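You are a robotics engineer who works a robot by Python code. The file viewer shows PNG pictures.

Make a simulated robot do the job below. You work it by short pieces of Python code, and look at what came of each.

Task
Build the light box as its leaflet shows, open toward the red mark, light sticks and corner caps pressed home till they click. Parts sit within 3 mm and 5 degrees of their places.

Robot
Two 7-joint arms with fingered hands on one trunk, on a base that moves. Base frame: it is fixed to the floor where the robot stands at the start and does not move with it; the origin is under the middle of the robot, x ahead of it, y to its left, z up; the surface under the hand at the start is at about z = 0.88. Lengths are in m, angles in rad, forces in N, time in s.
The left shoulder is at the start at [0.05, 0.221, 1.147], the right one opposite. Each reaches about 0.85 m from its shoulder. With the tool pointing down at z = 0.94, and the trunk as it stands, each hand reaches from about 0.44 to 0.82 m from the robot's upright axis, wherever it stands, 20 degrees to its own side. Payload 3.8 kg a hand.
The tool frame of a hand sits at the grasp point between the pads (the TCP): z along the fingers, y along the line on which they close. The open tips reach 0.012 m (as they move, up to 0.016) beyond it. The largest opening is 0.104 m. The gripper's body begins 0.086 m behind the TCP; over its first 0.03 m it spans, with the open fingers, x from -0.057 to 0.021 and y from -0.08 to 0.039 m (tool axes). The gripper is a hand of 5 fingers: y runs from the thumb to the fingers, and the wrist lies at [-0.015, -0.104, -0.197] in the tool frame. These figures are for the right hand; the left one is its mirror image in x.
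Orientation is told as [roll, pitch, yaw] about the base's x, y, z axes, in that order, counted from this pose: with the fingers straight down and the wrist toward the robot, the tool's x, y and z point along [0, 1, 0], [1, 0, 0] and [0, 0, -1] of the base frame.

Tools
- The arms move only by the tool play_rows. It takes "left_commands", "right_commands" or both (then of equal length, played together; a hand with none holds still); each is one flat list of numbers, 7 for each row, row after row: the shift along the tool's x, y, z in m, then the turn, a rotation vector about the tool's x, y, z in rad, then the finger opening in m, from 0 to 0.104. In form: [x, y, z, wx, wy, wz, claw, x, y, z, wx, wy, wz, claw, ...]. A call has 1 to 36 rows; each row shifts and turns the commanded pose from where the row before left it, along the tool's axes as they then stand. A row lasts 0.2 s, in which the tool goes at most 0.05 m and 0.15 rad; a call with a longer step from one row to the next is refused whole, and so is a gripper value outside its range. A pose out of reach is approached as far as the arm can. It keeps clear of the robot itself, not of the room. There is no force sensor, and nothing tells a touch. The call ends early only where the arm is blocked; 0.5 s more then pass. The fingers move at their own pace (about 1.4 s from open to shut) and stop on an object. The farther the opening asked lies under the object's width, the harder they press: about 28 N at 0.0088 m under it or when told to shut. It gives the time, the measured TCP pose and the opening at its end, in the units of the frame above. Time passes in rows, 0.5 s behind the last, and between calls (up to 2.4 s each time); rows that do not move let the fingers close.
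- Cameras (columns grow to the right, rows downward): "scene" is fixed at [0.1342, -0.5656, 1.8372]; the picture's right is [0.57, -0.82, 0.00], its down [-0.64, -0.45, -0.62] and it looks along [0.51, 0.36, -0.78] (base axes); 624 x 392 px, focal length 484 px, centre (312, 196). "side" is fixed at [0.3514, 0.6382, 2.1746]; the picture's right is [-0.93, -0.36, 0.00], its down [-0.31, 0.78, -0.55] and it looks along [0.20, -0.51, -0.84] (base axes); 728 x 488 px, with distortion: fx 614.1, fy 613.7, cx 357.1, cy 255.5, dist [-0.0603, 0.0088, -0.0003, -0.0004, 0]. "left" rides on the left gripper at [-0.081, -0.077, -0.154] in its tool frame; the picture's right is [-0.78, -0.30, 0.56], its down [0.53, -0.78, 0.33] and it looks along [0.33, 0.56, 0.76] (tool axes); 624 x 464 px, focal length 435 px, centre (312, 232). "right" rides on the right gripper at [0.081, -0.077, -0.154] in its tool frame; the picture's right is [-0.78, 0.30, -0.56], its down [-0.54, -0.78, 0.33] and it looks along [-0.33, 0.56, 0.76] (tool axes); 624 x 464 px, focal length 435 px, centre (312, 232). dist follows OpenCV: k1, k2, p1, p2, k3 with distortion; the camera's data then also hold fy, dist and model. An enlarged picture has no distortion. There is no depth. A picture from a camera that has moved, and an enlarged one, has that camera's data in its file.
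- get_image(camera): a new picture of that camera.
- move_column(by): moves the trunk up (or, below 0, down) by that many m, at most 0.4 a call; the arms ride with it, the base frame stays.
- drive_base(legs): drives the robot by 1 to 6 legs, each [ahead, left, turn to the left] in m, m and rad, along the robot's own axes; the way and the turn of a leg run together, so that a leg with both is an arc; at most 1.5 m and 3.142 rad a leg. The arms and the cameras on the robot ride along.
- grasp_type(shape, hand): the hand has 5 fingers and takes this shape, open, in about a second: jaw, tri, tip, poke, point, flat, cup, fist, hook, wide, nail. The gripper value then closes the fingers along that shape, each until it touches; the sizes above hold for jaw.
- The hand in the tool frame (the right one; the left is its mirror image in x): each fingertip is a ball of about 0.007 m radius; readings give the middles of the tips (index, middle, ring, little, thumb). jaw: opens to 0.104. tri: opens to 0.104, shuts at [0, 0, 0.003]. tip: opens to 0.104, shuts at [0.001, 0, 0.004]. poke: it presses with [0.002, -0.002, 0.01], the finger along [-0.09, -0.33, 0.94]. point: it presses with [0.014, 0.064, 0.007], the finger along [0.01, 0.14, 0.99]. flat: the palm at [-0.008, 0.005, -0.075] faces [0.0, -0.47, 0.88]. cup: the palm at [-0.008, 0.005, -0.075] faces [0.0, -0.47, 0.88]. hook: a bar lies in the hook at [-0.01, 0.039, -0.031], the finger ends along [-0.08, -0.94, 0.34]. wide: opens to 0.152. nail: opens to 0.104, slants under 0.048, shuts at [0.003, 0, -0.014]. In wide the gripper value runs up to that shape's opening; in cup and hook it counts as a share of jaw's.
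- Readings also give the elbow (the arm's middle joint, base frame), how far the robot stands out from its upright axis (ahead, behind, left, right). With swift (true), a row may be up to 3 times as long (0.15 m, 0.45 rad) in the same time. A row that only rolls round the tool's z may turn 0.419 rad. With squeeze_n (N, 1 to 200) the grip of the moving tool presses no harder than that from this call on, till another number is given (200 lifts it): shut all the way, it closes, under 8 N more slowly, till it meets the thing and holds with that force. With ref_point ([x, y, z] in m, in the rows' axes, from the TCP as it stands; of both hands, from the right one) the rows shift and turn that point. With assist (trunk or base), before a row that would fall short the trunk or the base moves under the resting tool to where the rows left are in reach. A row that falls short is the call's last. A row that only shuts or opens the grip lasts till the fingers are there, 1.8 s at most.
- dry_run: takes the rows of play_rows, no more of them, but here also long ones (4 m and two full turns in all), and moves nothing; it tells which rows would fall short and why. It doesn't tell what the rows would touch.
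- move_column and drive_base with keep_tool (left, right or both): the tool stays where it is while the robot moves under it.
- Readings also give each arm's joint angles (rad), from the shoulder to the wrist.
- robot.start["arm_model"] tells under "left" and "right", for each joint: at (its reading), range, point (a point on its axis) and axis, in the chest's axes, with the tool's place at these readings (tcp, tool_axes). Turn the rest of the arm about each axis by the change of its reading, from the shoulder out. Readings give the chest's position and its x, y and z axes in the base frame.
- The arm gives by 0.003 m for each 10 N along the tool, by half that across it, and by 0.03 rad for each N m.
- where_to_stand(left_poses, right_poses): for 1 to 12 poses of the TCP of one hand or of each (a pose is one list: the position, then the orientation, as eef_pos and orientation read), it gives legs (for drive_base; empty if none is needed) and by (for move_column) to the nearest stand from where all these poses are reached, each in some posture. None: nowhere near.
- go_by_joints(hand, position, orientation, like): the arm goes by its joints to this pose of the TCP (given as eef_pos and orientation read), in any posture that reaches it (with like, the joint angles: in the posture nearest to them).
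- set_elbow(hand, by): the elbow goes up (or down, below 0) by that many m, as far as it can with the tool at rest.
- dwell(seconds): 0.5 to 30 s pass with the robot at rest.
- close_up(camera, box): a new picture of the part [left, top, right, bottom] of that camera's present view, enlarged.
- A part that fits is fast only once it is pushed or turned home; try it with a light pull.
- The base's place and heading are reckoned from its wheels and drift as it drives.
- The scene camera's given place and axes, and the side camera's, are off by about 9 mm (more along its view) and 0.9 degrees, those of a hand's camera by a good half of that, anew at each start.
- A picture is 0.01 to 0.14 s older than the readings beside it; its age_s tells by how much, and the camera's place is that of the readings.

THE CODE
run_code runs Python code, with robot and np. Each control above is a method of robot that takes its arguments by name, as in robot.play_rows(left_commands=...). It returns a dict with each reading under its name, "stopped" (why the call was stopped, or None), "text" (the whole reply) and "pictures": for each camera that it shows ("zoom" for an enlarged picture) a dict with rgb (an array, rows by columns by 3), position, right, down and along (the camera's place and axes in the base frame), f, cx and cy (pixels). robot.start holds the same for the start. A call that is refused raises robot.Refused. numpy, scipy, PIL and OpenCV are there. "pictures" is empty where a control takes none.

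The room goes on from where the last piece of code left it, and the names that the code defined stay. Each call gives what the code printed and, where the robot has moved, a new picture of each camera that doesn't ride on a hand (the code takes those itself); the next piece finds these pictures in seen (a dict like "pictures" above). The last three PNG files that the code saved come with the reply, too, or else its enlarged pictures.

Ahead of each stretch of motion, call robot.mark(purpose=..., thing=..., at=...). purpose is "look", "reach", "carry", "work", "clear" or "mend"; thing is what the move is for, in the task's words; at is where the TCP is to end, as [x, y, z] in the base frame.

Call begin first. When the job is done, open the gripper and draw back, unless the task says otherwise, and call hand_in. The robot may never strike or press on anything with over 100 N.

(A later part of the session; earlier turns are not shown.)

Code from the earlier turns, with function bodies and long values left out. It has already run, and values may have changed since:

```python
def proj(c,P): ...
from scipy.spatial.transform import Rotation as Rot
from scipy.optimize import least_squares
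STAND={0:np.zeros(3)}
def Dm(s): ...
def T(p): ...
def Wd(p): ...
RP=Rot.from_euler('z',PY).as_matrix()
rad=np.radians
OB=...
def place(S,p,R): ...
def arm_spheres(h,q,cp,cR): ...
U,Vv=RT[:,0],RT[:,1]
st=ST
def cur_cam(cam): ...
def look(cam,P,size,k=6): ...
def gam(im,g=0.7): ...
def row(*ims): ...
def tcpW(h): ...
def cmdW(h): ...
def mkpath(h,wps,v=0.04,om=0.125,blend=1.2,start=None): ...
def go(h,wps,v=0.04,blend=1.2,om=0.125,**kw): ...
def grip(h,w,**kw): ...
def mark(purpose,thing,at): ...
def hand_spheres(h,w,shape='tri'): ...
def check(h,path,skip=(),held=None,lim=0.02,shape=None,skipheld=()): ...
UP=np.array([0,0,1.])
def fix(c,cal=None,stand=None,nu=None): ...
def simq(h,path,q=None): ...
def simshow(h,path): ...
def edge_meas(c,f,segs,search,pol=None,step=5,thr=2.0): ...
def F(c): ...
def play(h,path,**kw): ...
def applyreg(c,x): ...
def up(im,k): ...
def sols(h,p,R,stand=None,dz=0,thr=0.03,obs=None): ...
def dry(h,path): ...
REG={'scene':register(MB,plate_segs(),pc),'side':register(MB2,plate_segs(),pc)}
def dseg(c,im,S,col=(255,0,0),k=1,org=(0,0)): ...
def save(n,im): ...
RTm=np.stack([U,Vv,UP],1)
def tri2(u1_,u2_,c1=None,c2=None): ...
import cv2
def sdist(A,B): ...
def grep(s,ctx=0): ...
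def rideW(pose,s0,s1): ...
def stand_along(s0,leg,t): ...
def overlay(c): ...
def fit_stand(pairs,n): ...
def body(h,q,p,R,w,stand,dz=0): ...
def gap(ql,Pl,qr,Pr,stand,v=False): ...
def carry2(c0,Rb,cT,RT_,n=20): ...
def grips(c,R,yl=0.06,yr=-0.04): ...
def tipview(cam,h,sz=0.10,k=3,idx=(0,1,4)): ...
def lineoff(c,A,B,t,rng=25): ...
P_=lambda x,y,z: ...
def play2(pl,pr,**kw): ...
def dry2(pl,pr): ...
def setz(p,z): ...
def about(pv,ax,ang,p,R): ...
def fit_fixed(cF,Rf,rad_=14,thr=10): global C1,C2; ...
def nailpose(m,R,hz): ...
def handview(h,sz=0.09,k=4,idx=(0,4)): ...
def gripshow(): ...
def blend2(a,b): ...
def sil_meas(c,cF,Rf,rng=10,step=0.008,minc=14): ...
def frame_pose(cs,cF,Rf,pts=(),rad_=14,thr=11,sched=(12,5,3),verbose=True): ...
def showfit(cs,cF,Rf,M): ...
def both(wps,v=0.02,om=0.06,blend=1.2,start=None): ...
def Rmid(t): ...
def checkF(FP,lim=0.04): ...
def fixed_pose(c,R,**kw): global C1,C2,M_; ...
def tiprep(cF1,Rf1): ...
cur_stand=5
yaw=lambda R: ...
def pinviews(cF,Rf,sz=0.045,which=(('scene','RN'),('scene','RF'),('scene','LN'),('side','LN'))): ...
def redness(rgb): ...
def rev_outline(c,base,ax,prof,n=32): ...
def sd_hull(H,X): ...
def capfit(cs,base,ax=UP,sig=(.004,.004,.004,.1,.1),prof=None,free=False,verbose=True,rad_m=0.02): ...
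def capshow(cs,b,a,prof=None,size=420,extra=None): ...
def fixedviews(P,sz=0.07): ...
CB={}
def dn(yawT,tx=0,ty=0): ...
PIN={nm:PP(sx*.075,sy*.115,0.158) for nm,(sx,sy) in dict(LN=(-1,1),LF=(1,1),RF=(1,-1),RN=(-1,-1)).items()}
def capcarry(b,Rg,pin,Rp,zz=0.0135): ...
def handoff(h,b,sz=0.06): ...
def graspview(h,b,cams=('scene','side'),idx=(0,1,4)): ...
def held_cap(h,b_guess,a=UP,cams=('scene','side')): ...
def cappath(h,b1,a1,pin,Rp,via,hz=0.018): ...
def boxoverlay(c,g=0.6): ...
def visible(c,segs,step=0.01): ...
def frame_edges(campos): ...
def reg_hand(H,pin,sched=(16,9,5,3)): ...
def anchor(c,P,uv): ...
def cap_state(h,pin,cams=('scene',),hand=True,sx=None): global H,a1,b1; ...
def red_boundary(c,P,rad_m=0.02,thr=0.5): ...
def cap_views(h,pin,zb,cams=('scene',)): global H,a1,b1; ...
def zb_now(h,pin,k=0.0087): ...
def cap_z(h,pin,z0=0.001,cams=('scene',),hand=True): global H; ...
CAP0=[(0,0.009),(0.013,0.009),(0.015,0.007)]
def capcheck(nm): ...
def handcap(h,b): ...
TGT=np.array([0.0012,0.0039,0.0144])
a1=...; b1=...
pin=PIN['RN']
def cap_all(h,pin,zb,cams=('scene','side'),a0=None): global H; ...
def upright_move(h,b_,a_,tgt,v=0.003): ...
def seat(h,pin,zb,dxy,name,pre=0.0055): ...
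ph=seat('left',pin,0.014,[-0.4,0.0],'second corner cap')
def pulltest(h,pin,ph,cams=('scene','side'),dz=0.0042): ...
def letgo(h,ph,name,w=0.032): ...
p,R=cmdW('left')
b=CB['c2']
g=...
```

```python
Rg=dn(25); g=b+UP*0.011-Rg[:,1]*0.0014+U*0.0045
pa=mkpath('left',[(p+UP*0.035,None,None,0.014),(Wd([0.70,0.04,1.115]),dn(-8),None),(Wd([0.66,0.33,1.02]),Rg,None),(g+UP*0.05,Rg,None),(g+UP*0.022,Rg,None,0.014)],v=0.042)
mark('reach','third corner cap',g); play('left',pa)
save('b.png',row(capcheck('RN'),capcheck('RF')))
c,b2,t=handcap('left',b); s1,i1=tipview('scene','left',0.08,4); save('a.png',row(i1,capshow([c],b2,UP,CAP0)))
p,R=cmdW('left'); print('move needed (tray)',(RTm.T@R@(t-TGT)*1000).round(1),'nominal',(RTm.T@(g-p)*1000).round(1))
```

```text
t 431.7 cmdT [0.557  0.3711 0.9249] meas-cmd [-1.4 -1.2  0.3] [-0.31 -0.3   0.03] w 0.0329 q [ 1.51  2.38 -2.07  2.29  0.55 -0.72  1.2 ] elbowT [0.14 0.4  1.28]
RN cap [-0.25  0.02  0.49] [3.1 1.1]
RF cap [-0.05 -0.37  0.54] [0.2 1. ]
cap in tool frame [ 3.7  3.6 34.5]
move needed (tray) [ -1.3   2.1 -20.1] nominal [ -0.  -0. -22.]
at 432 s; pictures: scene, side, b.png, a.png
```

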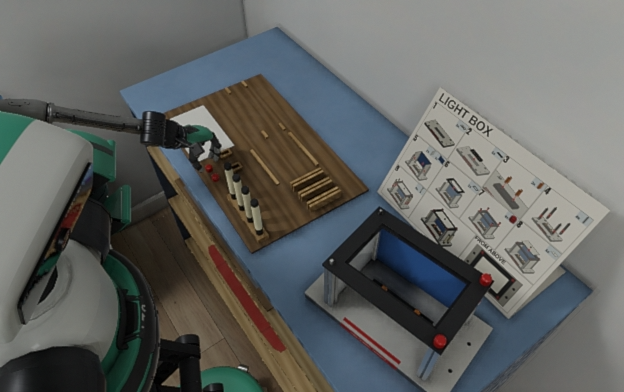

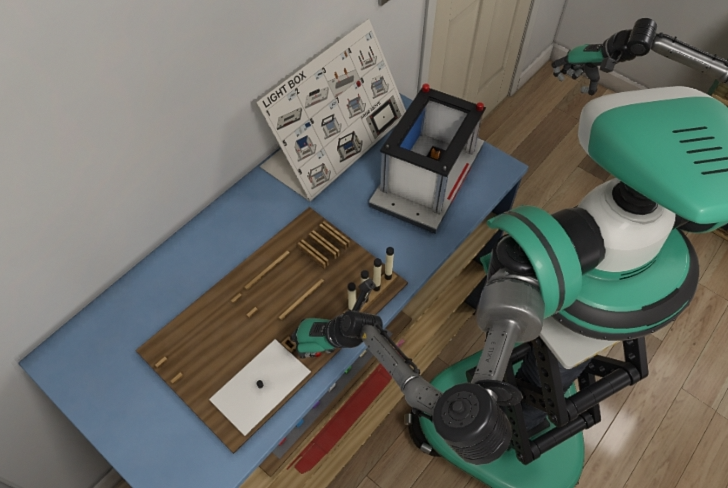

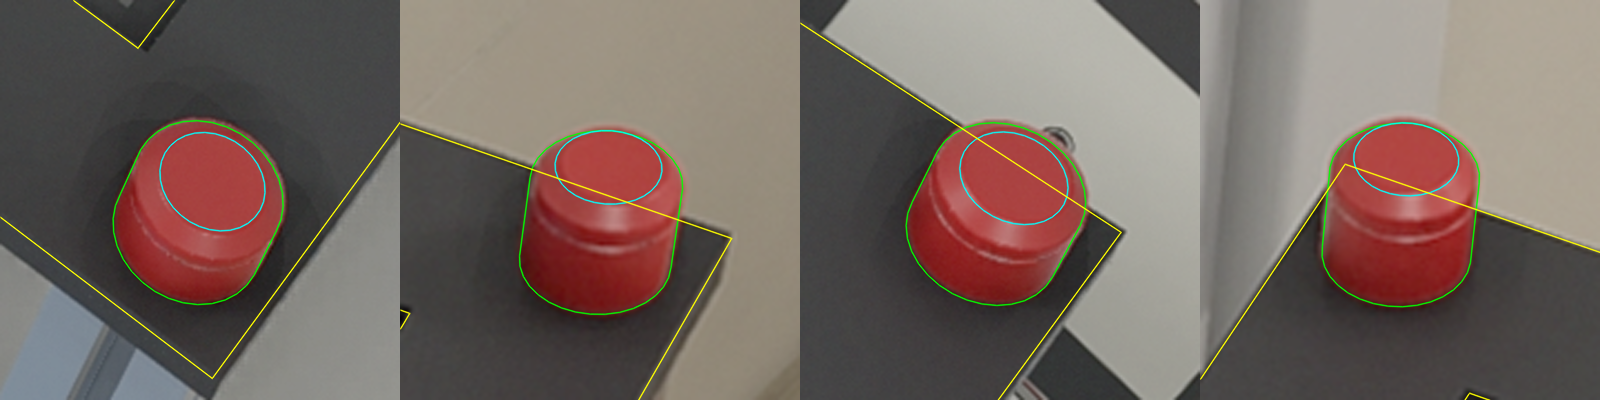

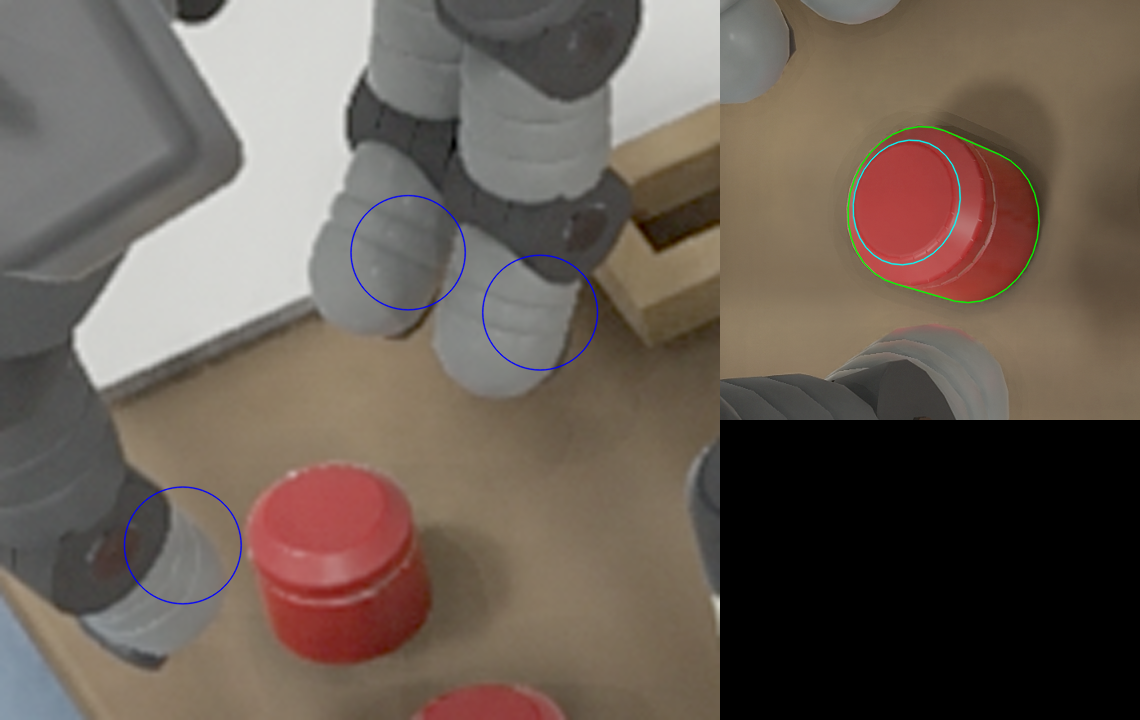

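```python
def take_cap(b,t):
    global b1,a1
    p,R=cmdW('left'); g=p+R@(t-TGT)-UP*0.0004
    go('left',[(g+UP*0.010,None,None,0.006),(g,None,None,0.005)],blend=0.6)
    c,b2,t=handcap('left',b); print('left to do',(RTm.T@R@(t-TGT)*1000).round(1))
    if np.linalg.norm(t-TGT)>0.0018: return False
    grip('left',0.0005,squeeze_n=14)
    cs=fixedviews(b+UP*0.007,0.06); b1,a1,_=capfit(cs,b,sig=(.002,.002,.001,.08,.08),rad_m=0.016); print(T(b1)); print(st['left_fingertips'])
    ch=look('left',b+UP*0.007,0.06,4); save('a.png',row(capshow(cs,b1,a1),gam(ch['rgb'],0.6))); return True
print(take_cap(b,t))
```

```text
t 433.1 cmdT [0.5556 0.3732 0.9044] meas-cmd [-0.2  0.7  0.4] [-0.28 -0.31  0.08] w 0.0329 q [ 1.5   2.33 -2.13  2.24  0.45 -0.68  1.3 ] elbowT [0.15 0.41 1.28]
cap in tool frame [ 0.7  3.8 15.3]
left to do [ 0.1 -0.6 -0.9]
t 434.8 cmdT [0.5556 0.3732 0.9044] meas-cmd [-0.4  0.5  0.3] [-0.27 -0.31  0.07] w 0.0102 q [ 1.5   2.33 -2.13  2.24  0.45 -0.68  1.3 ] elbowT [0.15 0.41 1.28]
cap fit move [-3.64 -0.02 -0.53] tilt [ 1.9 -2.8] sd [0.51 0.69 0.9  2.96 2.56] 
[0.55   0.3705 0.8914]
[[-0.0086, 0.0111, 0.0043], [0.009, 0.0092, 0.0041], [0.0244, -0.0073, -0.0599], [0.0358, -0.0072, -0.0656], [0.0008, -0.0143, 0.0029]]
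True
at 435 s; pictures: scene, side, a.png
```

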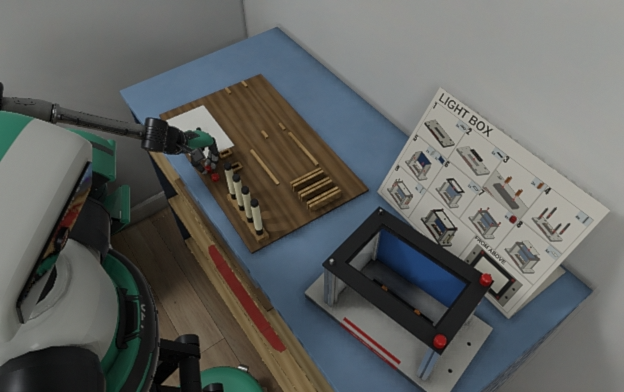

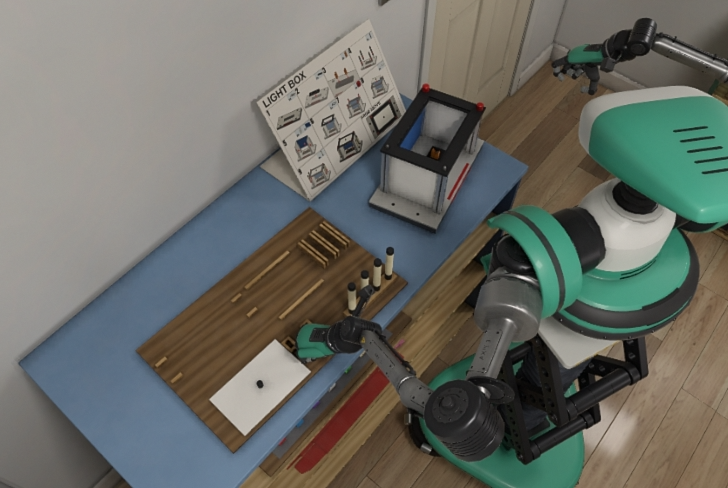

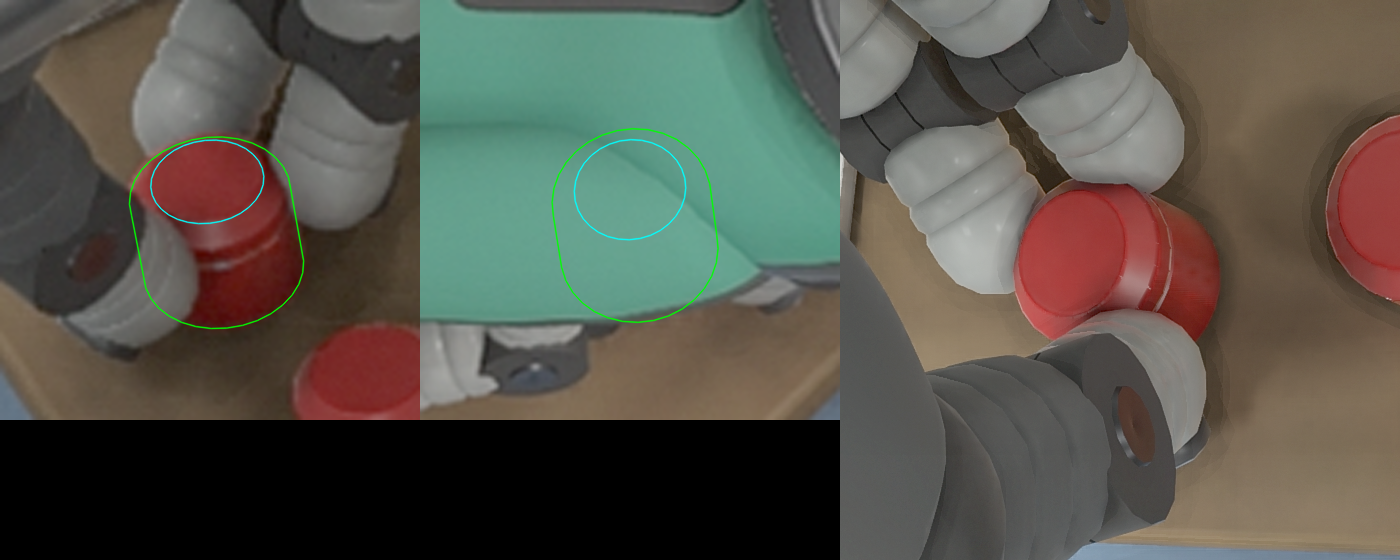

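```python
print({k:T(v).round(4) for k,v in PIN.items()})
print(list(OB.keys()))
```

```text
{'LN': array([ 0.6014, -0.1169,  1.0661]), 'LF': array([ 0.746 , -0.077 ,  1.0661]), 'RF': array([ 0.8071, -0.2988,  1.0661]), 'RN': array([ 0.6625, -0.3386,  1.0661])}
['table', 'tray', 'wall', 'holder', 'plate', 'railN', 'railF', 'h1', 'h2', 'rack', 'cabinet', 's1', 's2', 's3', 's4', 'c2', 'c3', 'leaflet', 'stage', 'crR', 'crL', 'PRN', 'PRF', 'PLF', 'PLN', 'pB', 'pR', 'pL', 'lid', 'knob', 'frN', 'frF', 'frL', 'frR', 'capRF', 'capRN']
at 435 s; pictures: none, as the robot has not moved
```

```python
c2box=OB.pop('c2',None)
pin=PIN['LF']
for yw in (0,-10,-20):
    pa,bl,al=cappath('left',b1,a1,pin,dn(yw),[([0.68,0.32,1.02],0.15),([0.73,0.08,1.115],0.5)],hz=0.017)
    print('yaw',yw, (bl*1000).round(1), al.round(3))
    check('left',pa,held=None); simshow('left',pa)
```

```text
yaw 0 [-0.  -6.2 13. ] [-0.05   0.031 -0.998]
21 rows; near: {'tray': (3.0, 0), 'table': (9.6, 0), 'c3': (15.3, 0), 'lid': (16.5, 0), 'PLF': (7.0, 20), 'frF': (19.0, 20), 'frL': (19.0, 20)}
sim: err 0.0 arm near {} end q [ 1.59  0.86 -1.5   1.86  0.95 -1.49  1.36] margins [1.35 0.22 0.44 0.22 1.86 0.47 1.64] elbow end [0.547 0.251 1.273]
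yaw -10 [-0.  -6.2 13. ] [-0.05   0.031 -0.998]
21 rows; near: {'tray': (3.0, 0), 'table': (9.6, 0), 'c3': (15.3, 0), 'lid': (16.5, 0), 'PLF': (7.0, 20), 'frF': (19.0, 20), 'frL': (19.0, 20)}
sim: err 0.0 arm near {} end q [ 1.57  0.91 -1.48  1.87  0.98 -1.37  1.18] margins [1.36 0.22 0.44 0.22 1.85 0.54 1.71] elbow end [0.541 0.264 1.271]
yaw -20 [-0.  -6.2 13. ] [-0.05   0.031 -0.998]
21 rows; near: {'tray': (3.0, 0), 'table': (9.6, 0), 'c3': (15.3, 0), 'lid': (16.5, 0), 'PLF': (7.0, 20), 'frF': (19.0, 20), 'frL': (19.0, 20)}
sim: err 0.0 arm near {} end q [ 1.56  0.95 -1.46  1.87  1.04 -1.27  0.99] margins [1.38 0.22 0.44 0.22 1.79 0.61 1.71] elbow end [0.535 0.275 1.269]
at 435 s; pictures: none, as the robot has not moved
```

```python
def sight(h,p,R,w,q,P,cams=('scene','side'),shape='tri'):
    Rd,t=Dm(STAND[cur_stand]); cp,cR=np.array(st['chest position']),np.array(st['chest axes']).T
    S=np.vstack([place(hand_spheres(h,w,shape),p,R),arm_spheres(h,q,Rd@cp+t,Rd@cR)[0]]); o={}
    for c in cams:
        C=fix(cur_cam(c))['position'] if False else {'scene':np.array([0.1342,-0.5656,1.8372]),'side':np.array([0.3514,0.6382,2.1746])}[c]
        d=(C-P)/np.linalg.norm(C-P); X=S[:,:3]-P; s=np.clip(X@d,0.012,2); o[c]=round(float((np.linalg.norm(X-s[:,None]*d,axis=1)-S[:,3]).min()*1000),1)
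    return o
for yw in (20,0,-20,-40):
    pa,bl,al=cappath('left',b1,a1,pin,dn(yw),[([0.68,0.32,1.02],0.15),([0.73,0.08,1.115],0.5)],hz=0.017)
    o=simq('left',pa); print(yw,o[-1][0].round(2),round(o[-1][1],4),sight('left',pa[-1][0],pa[-1][1],0.018,o[-1][0],pin+UP*0.02))
```

```text
20 [ 1.61  0.74 -1.53  1.78  0.95 -1.7   1.67] 0.0 {'scene': -3.6, 'side': -24.2}
0 [ 1.59  0.86 -1.5   1.86  0.95 -1.49  1.36] 0.0 {'scene': -5.7, 'side': -26.8}
-20 [ 1.56  0.95 -1.46  1.87  1.04 -1.27  0.99] 0.0 {'scene': 2.0, 'side': -37.7}
-40 [ 1.53  1.   -1.42  1.83  1.23 -1.09  0.54] 0.0 {'scene': 4.2, 'side': -28.9}
at 435 s; pictures: none, as the robot has not moved
```

```python
pa,bl,al=cappath('left',b1,a1,pin,dn(-20),[([0.68,0.32,1.02],0.15),([0.73,0.08,1.115],0.5)],hz=0.017)
mark('carry','third corner cap',pa[-1][0]); play('left',pa)
print(st['left_grip_width'])
o=cap_all('left',pin,0.017,a0=cmdW('left')[1]@al)
p_,R_=tcpW('left'); print('kin',(RP.T@(p_+R_@bl-pin)*1000).round(1), np.degrees((RP.T@R_@al)[:2]).round(1))
```

```text
t 439.4 cmdT [ 0.7518 -0.0791  1.0962] meas-cmd [1.3 0.8 2.9] [-0.45 -0.47  0.14] w 0.0102 q [ 1.56  0.96 -1.46  1.88  1.03 -1.26  0.99] elbowT [0.51 0.29 1.27]
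0.0102
fit [ 2.36  0.54 -2.6 ] [ 0.4   0.04 -0.05] sd [0.07 0.04 0.12 0.06 0.11 0.03] [(751, 0.22)]
scene [ 6.03 -2.8  17.02] tilt [-1.3 -5.4]
side hidden
left [ 5.53 -3.68 17.02] tilt [ 1.5 -0.1]
joint [ 4.1  -3.9  19.36] tilt [ 0.4 -0.9]
kin [ 0.5  0.2 17.8] [-0.6 -3.1]
at 439 s; pictures: scene, side, a.png
```

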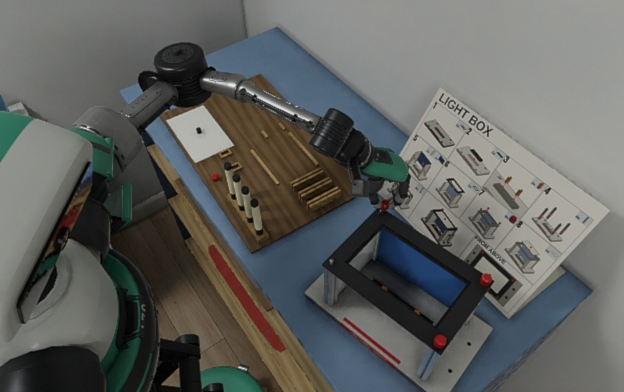

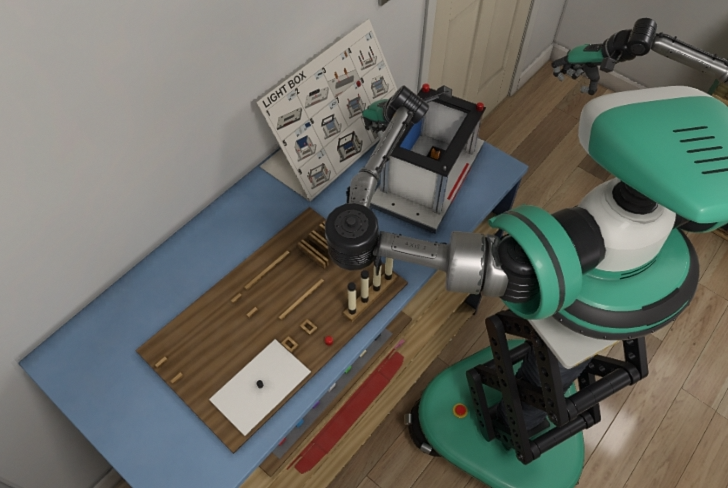

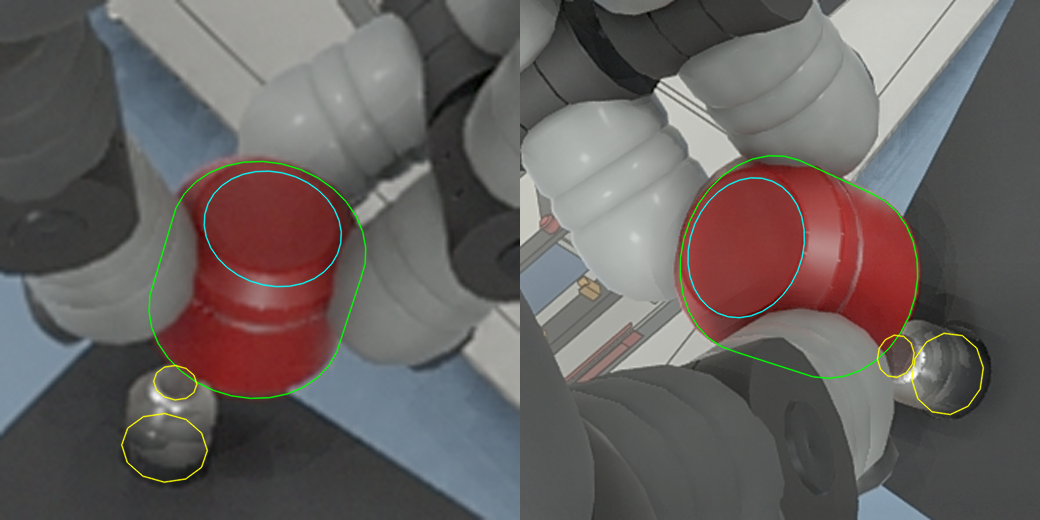

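```python
b_=pin+RP@np.array([4.5,-3.7,18.7])/1000; a_=RP@np.array([np.sin(rad(0.3)),np.sin(rad(-1.2)),1]); a_/=np.linalg.norm(a_)
upright_move('left',b_,a_,pin+UP*0.0138)
o=cap_all('left',pin,0.0138)
```

```text
t 440.6 cmdT [ 0.7464 -0.0766  1.0913] meas-cmd [0.9 1.5 2.9] [ 0.02 -0.14  0.2 ] w 0.0102 q [ 1.54  0.99 -1.46  1.92  1.02 -1.25  1.01] elbowT [0.5  0.29 1.27]
fit [ 2.95  0.39 -3.19] [ 0.19 -0.   -0.11] sd [0.06 0.03 0.11 0.05 0.1  0.03] [(783, 0.19)]
scene [-0.11  0.34 13.8 ] tilt [-0.5 -1.2]
side hidden
left [-0.47 -0.03 13.82] tilt [1.  1.5]
joint [-1.35 -0.05 15.09] tilt [1.6 0. ]
at 441 s; pictures: scene, side, a.png
```

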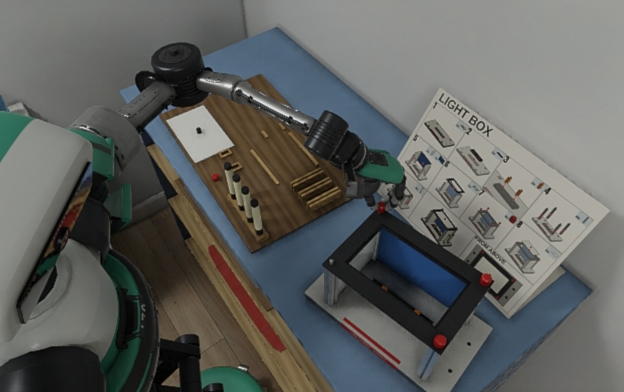

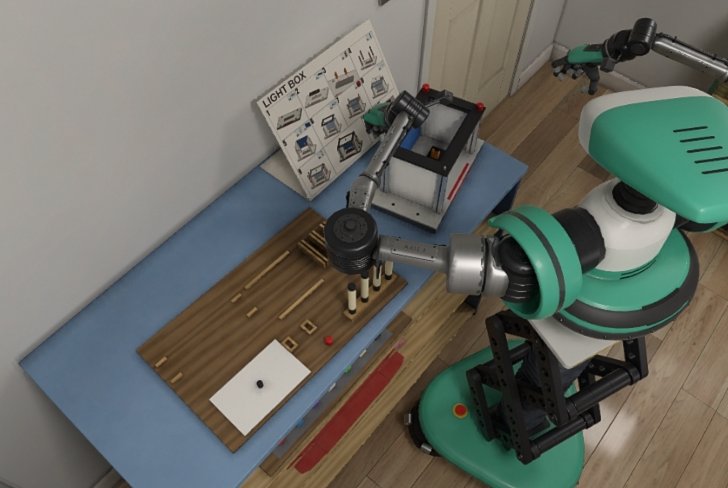

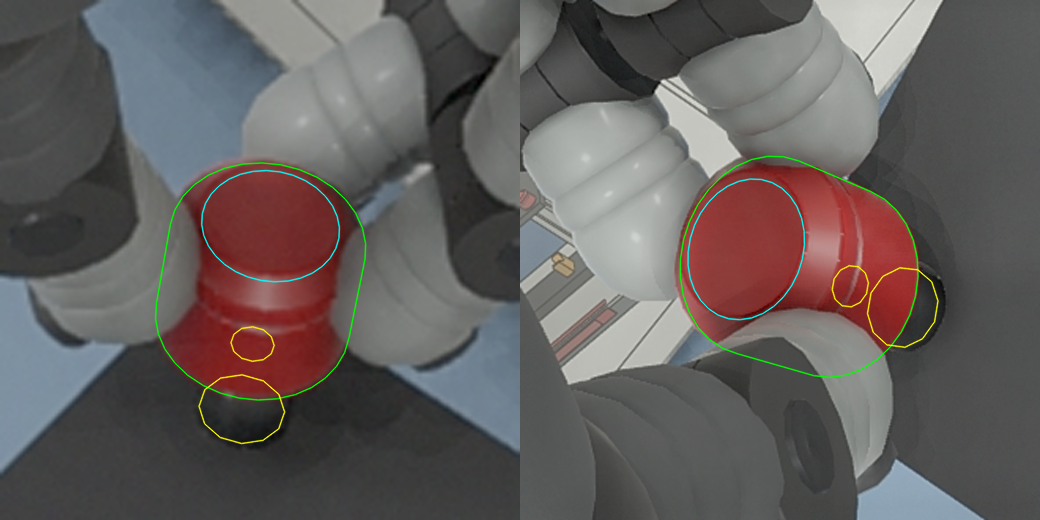

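```python
ph=seat('left',pin,0.0142,[0.5,-0.3],'third corner cap')
cap_z('left',pin)
```

```text
t 441.7 cmdT [ 0.7469 -0.0767  1.0821] meas-cmd [1.  1.4 2.3] [ 0.05 -0.15  0.19] w 0.0088 q [ 1.52  0.99 -1.46  1.92  1.   -1.23  1.02] elbowT [0.5  0.29 1.26]
t 442.8 cmdT [ 0.7469 -0.0767  1.0716] meas-cmd [1.1 1.1 7. ] [-0.19 -0.39  0.09] w 0.0087 q [ 1.51  0.98 -1.47  1.92  0.98 -1.22  1.02] elbowT [0.51 0.29 1.26]
load mm 4.112607010420488
fit [1.78 1.05 1.4 ] [1.28 0.12 0.45] sd [0.1  0.05 0.16 0.08 0.15 0.04] [(723, 0.47)]
scene [ 0.05 -0.08 -0.44] tilt [-0.3  0.6]
left [ 0.02 -0.15 -0.61] tilt [-0.2  1. ]
at 443 s; pictures: scene, side, a.png
```

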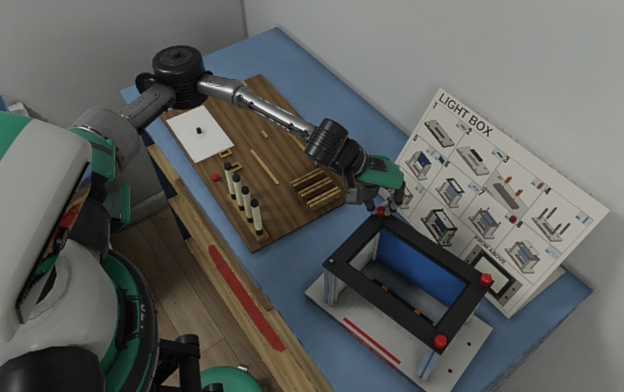

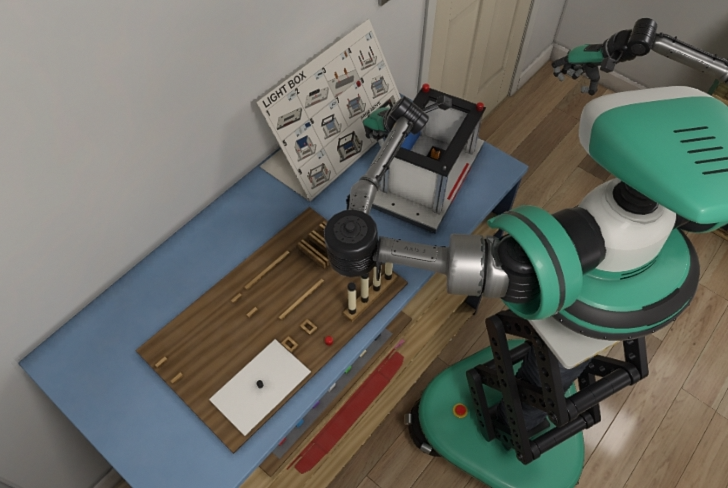

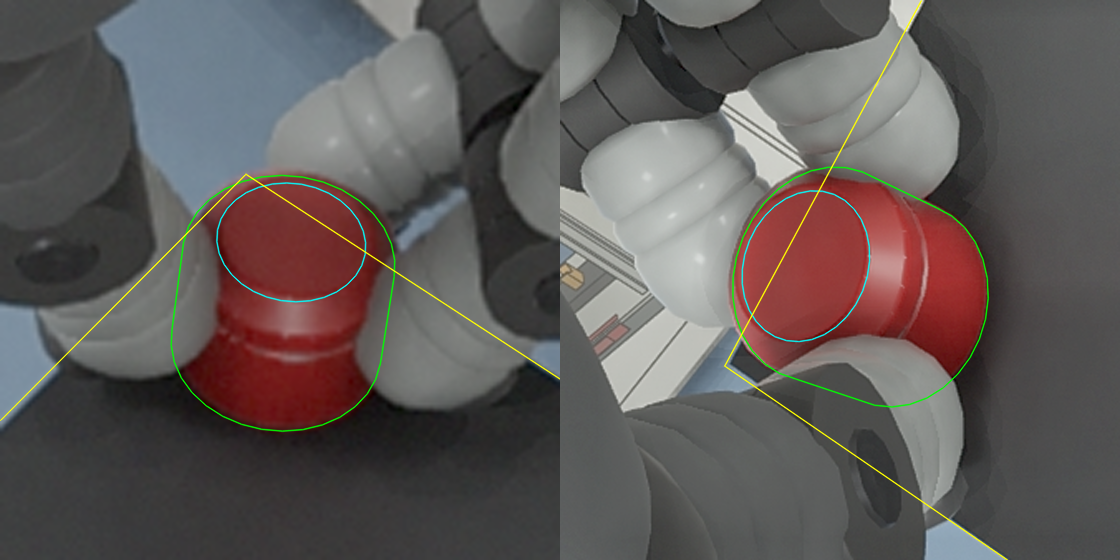

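```python
pulltest('left',pin,ph,cams=('scene',),dz=0.0036)
cap_z('left',pin)
```

```text
t 444.2 cmdT [ 0.7469 -0.0767  1.0807] meas-cmd [ 2.   1.4 -0.3] [-0.13 -0.4   0.09] w 0.0083 q [ 1.52  0.99 -1.46  1.92  0.98 -1.23  1.02] elbowT [0.5  0.29 1.26]
scene cap z -0.6
fit [ 2.6   0.44 -0.58] [ 0.19 -0.02 -0.12] sd [0.06 0.03 0.1  0.05 0.09 0.03] [(770, 0.22)]
scene [ 0.05 -0.04 -0.58] tilt [-0.4  0.3]
left [-0.04 -0.38 -0.53] tilt [0.3 2.7]
at 444 s; pictures: scene, side, b.png, a.png
```

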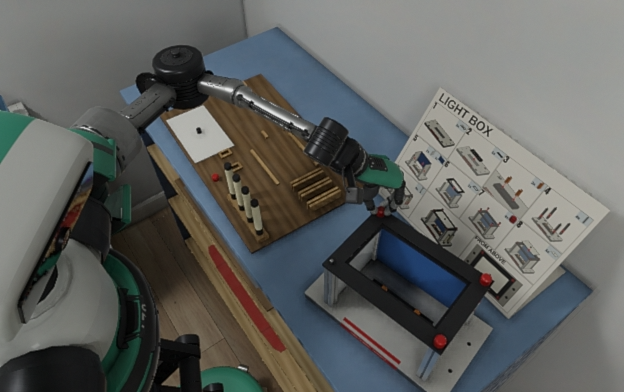

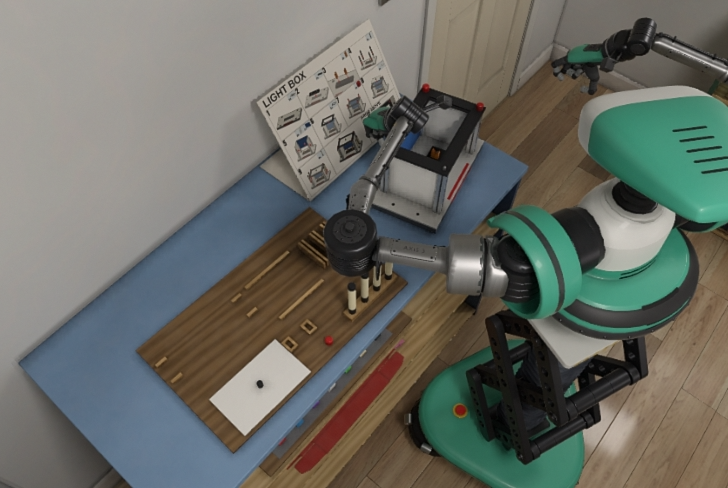

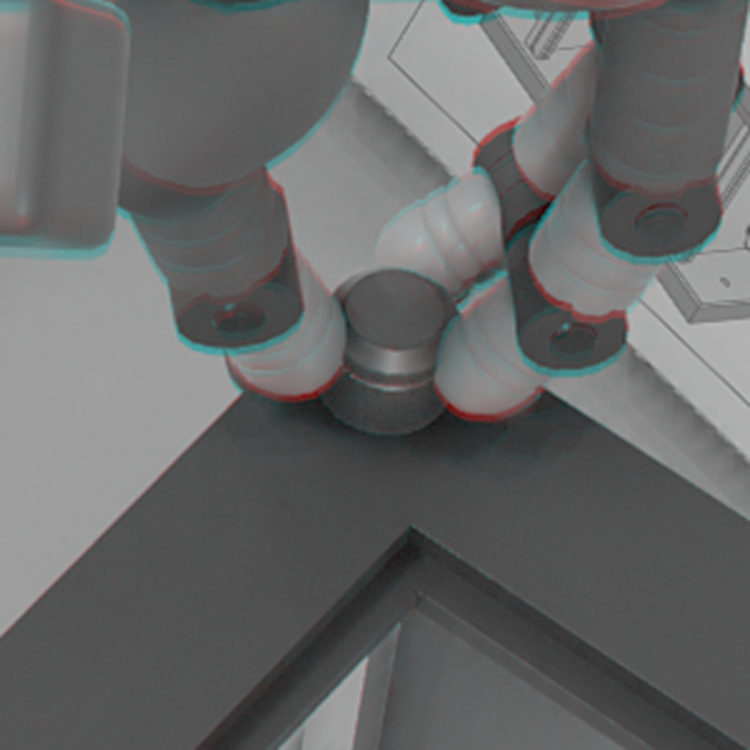

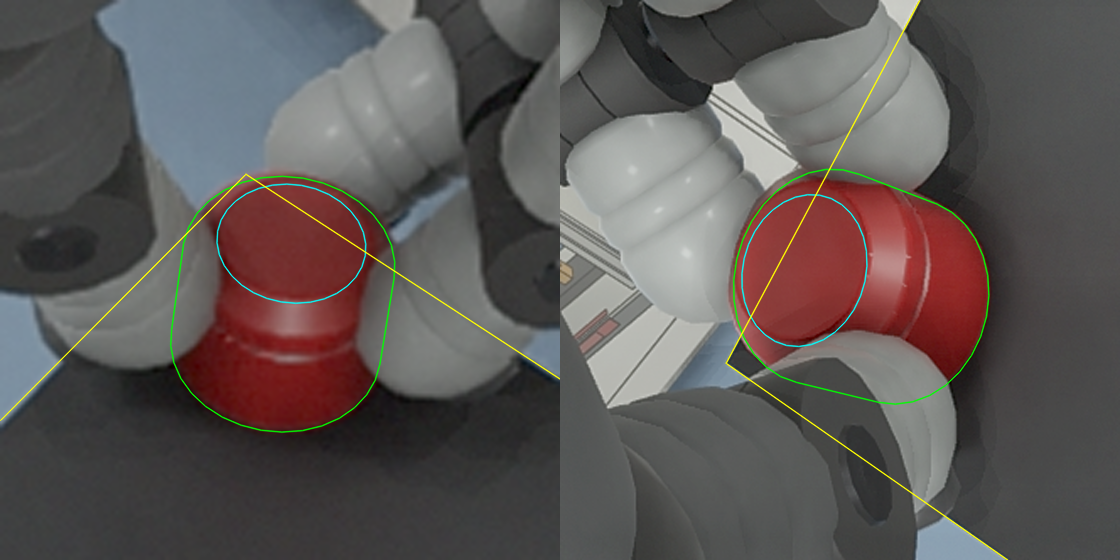

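```python
cs=fixedviews(CB['c3']+UP*0.007,0.06); b,a,_=capfit(cs,CB['c3'],sig=(.003,.003,.0005,.01,.01),rad_m=0.016); print(T(b),T(CB['c3']))
save('a.png',capshow(cs,b,a))
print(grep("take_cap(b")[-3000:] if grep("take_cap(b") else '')
```

```text
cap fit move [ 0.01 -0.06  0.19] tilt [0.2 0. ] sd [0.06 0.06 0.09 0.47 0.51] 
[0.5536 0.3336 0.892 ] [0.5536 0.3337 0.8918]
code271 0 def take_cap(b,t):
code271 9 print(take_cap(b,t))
at 444 s; pictures: a.png
```

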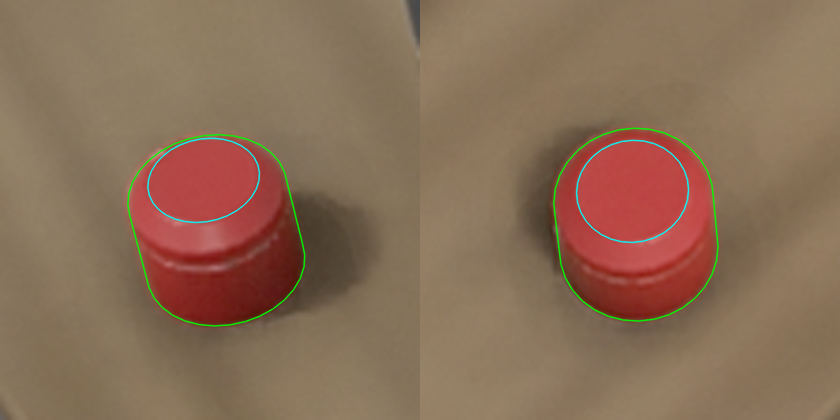

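```python
print(OB['lid'],T(OB['lid'][0]),T(OB['knob'][0]))
LC=fixedviews(Wd([0.592,0.511,0.897]),0.28)
save('a.png',row(*[c['rgb'] for c in LC]))
```

```text
(array([0.7384, 0.2576, 0.8935]), array([[ 0.93  ,  0.3676,  0.    ],
       [-0.3676,  0.93  ,  0.    ],
       [-0.    ,  0.    ,  1.    ]]), array([0.06 , 0.1  , 0.002])) [0.592  0.511  0.8935] [0.592 0.511 0.902]
at 444 s; pictures: a.png
```

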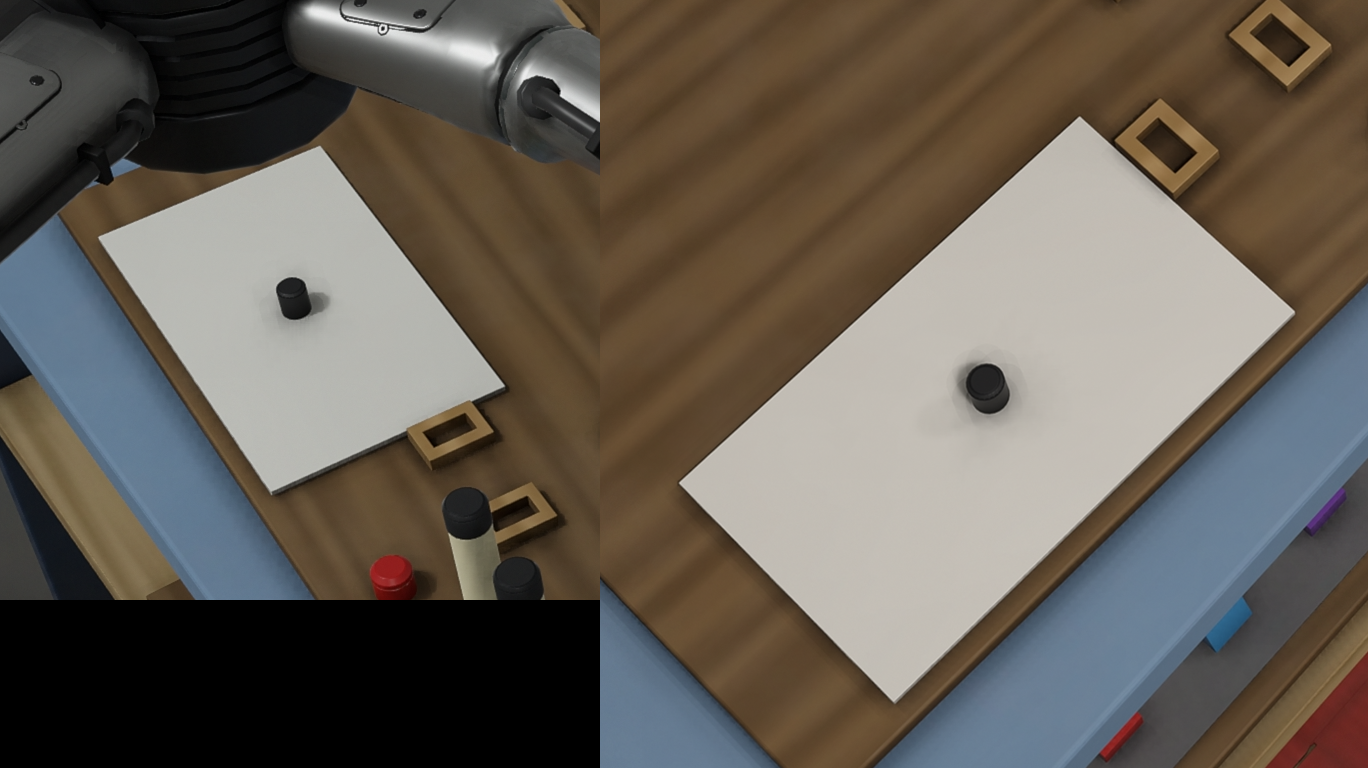

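```python
cS,cD=LC
pts={'NL':((99,237),(894-600,702)),'FL':((320,146),(679-600,483)),'FR':((506,386),(1080-600,116)),'NR':((272,491),(1294-600,313))}
LP={}
for k,(u1,u2) in pts.items():
    r=tri2(u1,u2,cS,cD); LP[k]=r[0] if isinstance(r,tuple) else r; print(k,T(LP[k]).round(4))
print([round(np.linalg.norm(LP[a]-LP[b]),4) for a,b in (('NL','FL'),('FL','FR'),('FR','NR'),('NR','NL'))])
```

```text
NL [0.5322 0.6081 0.895 ]
FL [0.6477 0.6081 0.895 ]
FR [0.6479 0.4124 0.8947]
NR [0.5322 0.4133 0.8943]
[np.float64(0.1155), np.float64(0.1957), np.float64(0.1156), np.float64(0.1949)]
at 444 s; pictures: none, as the robot has not moved
```

```python
def rect(c,R,a,b_): 
    Q=[c+R@np.array(v) for v in([a,b_,0],[a,-b_,0],[-a,-b_,0],[-a,b_,0])]; return [(Q[i],Q[(i+1)%4]) for i in range(4)]
def rectfit(cs,c0,Rr,hs,sig,pol=1,sched=(8,4,2.5),edges=None):
    """x: shift3, rotvec3, da, db"""
    x=np.zeros(8); sig=np.array(sig,float)
    mdl=lambda x:(c0+x[:3],Rot.from_rotvec(x[3:6]).as_matrix()@Rr,hs[0]+x[6],hs[1]+x[7])
    for s in sched:
        m=mdl(x); S=rect(*m); M=[]
        for j,c in enumerate(cs):
            ms=edge_meas(c,F(c),[(A,B,(m[0],pol)) for A,B in S],s); ms=[a for a in ms if edges is None or a[0] in edges[j]]
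            M.append((F(c),np.array([a[0] for a in ms]),np.array([a[1] for a in ms]),np.array([a[2] for a in ms]),np.array([a[3] for a in ms])))
        def res(y,parts=False):
            S=np.array(rect(*mdl(y))); r=[((proj(f,S[i,0]*(1-t[:,None])+S[i,1]*t[:,None])-q)*n).sum(1) for f,i,t,q,n in M]
            if parts: return r
            r=np.concatenate(r); k=max(0.7,s/4); return np.r_[np.sign(r)*k*np.sqrt(np.log1p((r/k)**2))/1.5,y/sig]
        so=least_squares(res,x,x_scale=sig); x=so.x
    print('rect',(x[:3]*1000).round(2),np.degrees(x[3:6]).round(2),'size',((np.array(hs)+x[6:])*2000).round(2),[(len(r),round(float(np.median(np.abs(r))),2)) for r in res(x,True)])
    return mdl(x)
lc,lR,la,lb=rectfit(LC,Wd([0.590,0.5105,0.8948]),RTm,(0.0577,0.0977),(.003,.003,.002,.005,.005,.03,.002,.002))
print(T(lc))
def dark_boundary(c,P,rad_m=0.02,thr=None):
    f=F(c); u=proj(f,P)[0]; z=(P-f['position'])@f['along']; rp=rad_m*f['f']/z; s=f['f']/z/1000
    g=cv2.GaussianBlur(c['rgb'].astype(np.float32).mean(2),(0,0),0.6); yy,xx=np.mgrid[:g.shape[0],:g.shape[1]]; ins=(xx-u[0])**2+(yy-u[1])**2<=rp**2
    t=thr or (0.55*np.percentile(g[ins],5)+0.45*np.percentile(g[ins],70)*0.8)
    m=((g<t)&ins).astype(np.uint8); m=cv2.morphologyEx(m,cv2.MORPH_OPEN,np.ones((3,3),np.uint8))
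    cs,_=cv2.findContours(m,cv2.RETR_EXTERNAL,cv2.CHAIN_APPROX_NONE); cs=[a[:,0] for a in cs if cv2.contourArea(a)>25*s*s]
    return (np.vstack(cs).astype(float) if cs else np.zeros((0,2))),s
def darkfit(*a,**k):
    global red_boundary
    rb=red_boundary; red_boundary=dark_boundary
    try: return capfit(*a,**k)
    finally: red_boundary=rb
KC=fixedviews(lc+UP*0.007,0.05)
kb,ka,KN=darkfit(KC,lc,sig=(.003,.003,.0003,.001,.001),prof=[(0,0.006),(0.013,0.006),(0.014,0.005)],free=True,rad_m=0.016)
print(T(kb),RTm.T@(kb-lc)*1000)
save('a.png',capshow(KC,kb,ka,KN) )
save('b.png',row(*[dseg(c,c['rgb'].copy(),rect(lc,lR,la,lb)) for c in LC]))
```

```text
rect [-0.39  0.18  0.6 ] [ 0.09 -0.06 -0.03] size [116.36 195.71] [(160, 0.07), (160, 0.05)]
[0.5896 0.5105 0.8954]
cap fit move [0.62 0.02 0.06] tilt [ 0. -0.] sd [0.06 0.06 0.14 0.06 0.06] [[0.0, 0.007], [0.0133, 0.007], [0.0143, 0.005]]
[0.5901 0.5108 0.8955] [0.5725 0.2503 0.0631]
at 444 s; pictures: a.png, b.png
```

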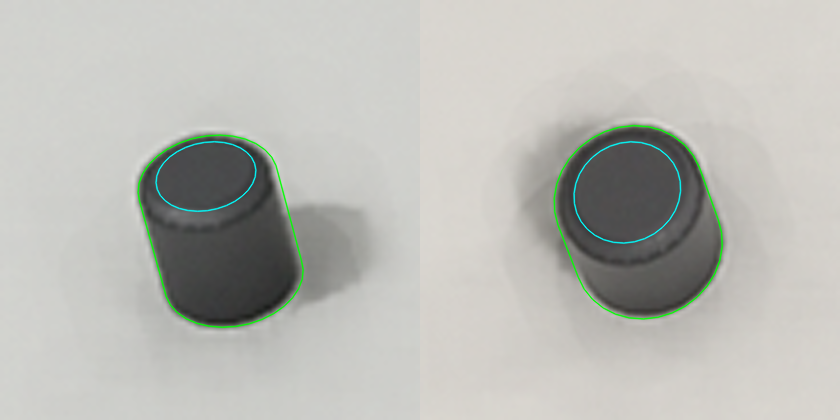

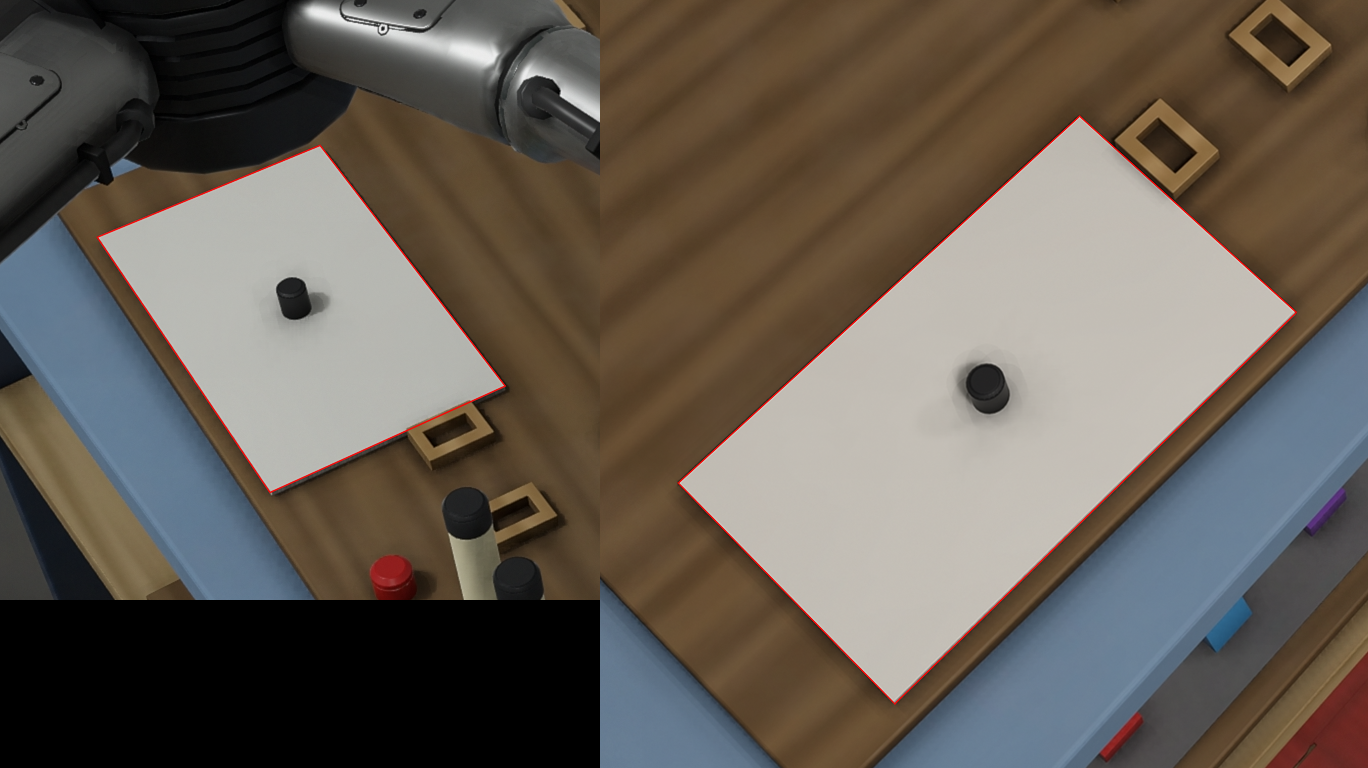

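```python
OB['lid']=(lc-UP*0.002,lR,np.array([0.058,0.098,0.002])); OB['knob']=(kb+UP*0.007,lR,np.array([0.007,0.007,0.007])); LID0=(lc.copy(),lR.copy(),kb.copy())
print(OB['capRF'])
OB['capLF']=(PIN['LF']+OB['capRF'][0]-PIN['RF'],OB['capRF'][1],OB['capRF'][2])
b=CB['c3']; 
for yw in (25,35,45):
    Rg=dn(yw); g=b+UP*0.0106-Rg[:,1]*0.0014+U*0.0035
    p0=ph-UP*0.002; R_=cmdW('left')[1]
    pa=mkpath('left',[(p0+UP*0.04,None,None,0.015),(Wd([0.73,0.10,1.125]),dn(0),None),(Wd([0.66,0.335,1.02]),Rg,None),(g+UP*0.055,Rg,None,0.03),(g+UP*0.022,Rg,None,0.015)],v=0.045,start=(p0,R_,0.032))
    print(yw); check('left',pa+[(g,Rg,0.032)]); simshow('left',pa+[(g,Rg,0.032)])
```

```text
(array([ 0.6408, -0.5745,  1.0736]), array([[ 0.9942,  0.1073,  0.    ],
       [-0.1073,  0.9942, -0.    ],
       [-0.    ,  0.    ,  1.    ]]), array([0.009 , 0.009 , 0.0075]))
25
23 rows; near: {'frL': (-1.3, 0), 'frF': (-1.2, 0), 'PLF': (1.3, 0), 'capLF': (2.2, 0), 'pL': (12.3, 0), 'pB': (14.9, 0), 'c3': (2.5, 22), 'tray': (0.1, 22), 'table': (6.6, 22), 'h2': (10.4, 22)}
sim: err 0.0 arm near {} end q [ 1.46  2.25 -2.15  2.33  0.34 -0.79  1.47] margins [1.39 0.23 0.42 0.09 1.78 0.64 1.53] elbow end [0.206 0.419 1.282]
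35
23 rows; near: {'frL': (-1.3, 0), 'frF': (-1.2, 0), 'PLF': (1.3, 0), 'capLF': (2.2, 0), 'pL': (12.3, 0), 'pB': (14.9, 0), 'c3': (2.0, 22), 'tray': (0.1, 22), 'table': (6.6, 22), 'h2': (11.5, 22)}
sim: err 0.0 arm near {} end q [ 1.38  2.16 -2.1   2.35  0.32 -0.93  1.72] margins [1.39 0.3  0.47 0.07 1.78 0.64 1.28] elbow end [0.232 0.424 1.291]
45
23 rows; near: {'frL': (-1.0, 0), 'frF': (-1.0, 0), 'PLF': (1.3, 0), 'capLF': (2.2, 0), 'pL': (12.5, 0), 'pB': (15.1, 0), 'c3': (2.5, 22), 'tray': (0.1, 22), 'table': (6.6, 22), 'h2': (13.2, 22)}
sim: err 0.0 arm near {} end q [ 1.31  2.08 -2.04  2.36  0.36 -1.08  1.92] margins [1.39 0.37 0.52 0.07 1.78 0.63 1.08] elbow end [0.258 0.426 1.295]
at 444 s; pictures: none, as the robot has not moved
```

```python
letgo('left',ph,'third corner cap')
Rg=dn(25); b=CB['c3']; g=b+RTm@np.array([0.0056,0.0027,0.0125])
p0=cmdW('left')[0]
pa=mkpath('left',[(p0+UP*0.04,None,None,0.015),(Wd([0.73,0.10,1.125]),dn(0),None),(Wd([0.66,0.335,1.02]),Rg,None),(g+UP*0.055,Rg,None,0.03),(g+UP*0.020,Rg,None,0.015)],v=0.045)
mark('reach','fourth corner cap',g); play('left',pa)
c,b2,t=handcap('left',b); print(TGT*1000, (RTm.T@Rg@(t-TGT)*1000).round(1))
save('a.png',row(capshow([c],b2,UP,CAP0),capcheck('LF')))
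```

```text
t 445.2 cmdT [ 0.7469 -0.0767  1.0751] meas-cmd [1.5 0.1 4.4] [-0.31 -0.5   0.06] w 0.0084 q [ 1.51  0.99 -1.46  1.92  0.98 -1.22  1.03] elbowT [0.5  0.29 1.26]
t 446.9 cmdT [ 0.7469 -0.0767  1.0751] meas-cmd [2.2 0.5 2.2] [-0.19 -0.41  0.09] w 0.0322 q [ 1.51  0.99 -1.47  1.92  0.98 -1.22  1.03] elbowT [0.5  0.29 1.26]
t 451.8 cmdT [0.5592 0.3364 0.9243] meas-cmd [-0.1  1.3  1. ] [-0.15 -0.48  0.36] w 0.0323 q [ 1.44  2.3  -2.07  2.36  0.43 -0.8   1.4 ] elbowT [0.17 0.41 1.29]
cap in tool frame [ 0.8 -1.5 35.4]
[ 1.2  3.9 14.4] [ -4.7  -2.6 -21. ]
LF cap [-0.26 -0.42  0.46] [-0.5  1.7]
at 452 s; pictures: scene, side, a.png
```

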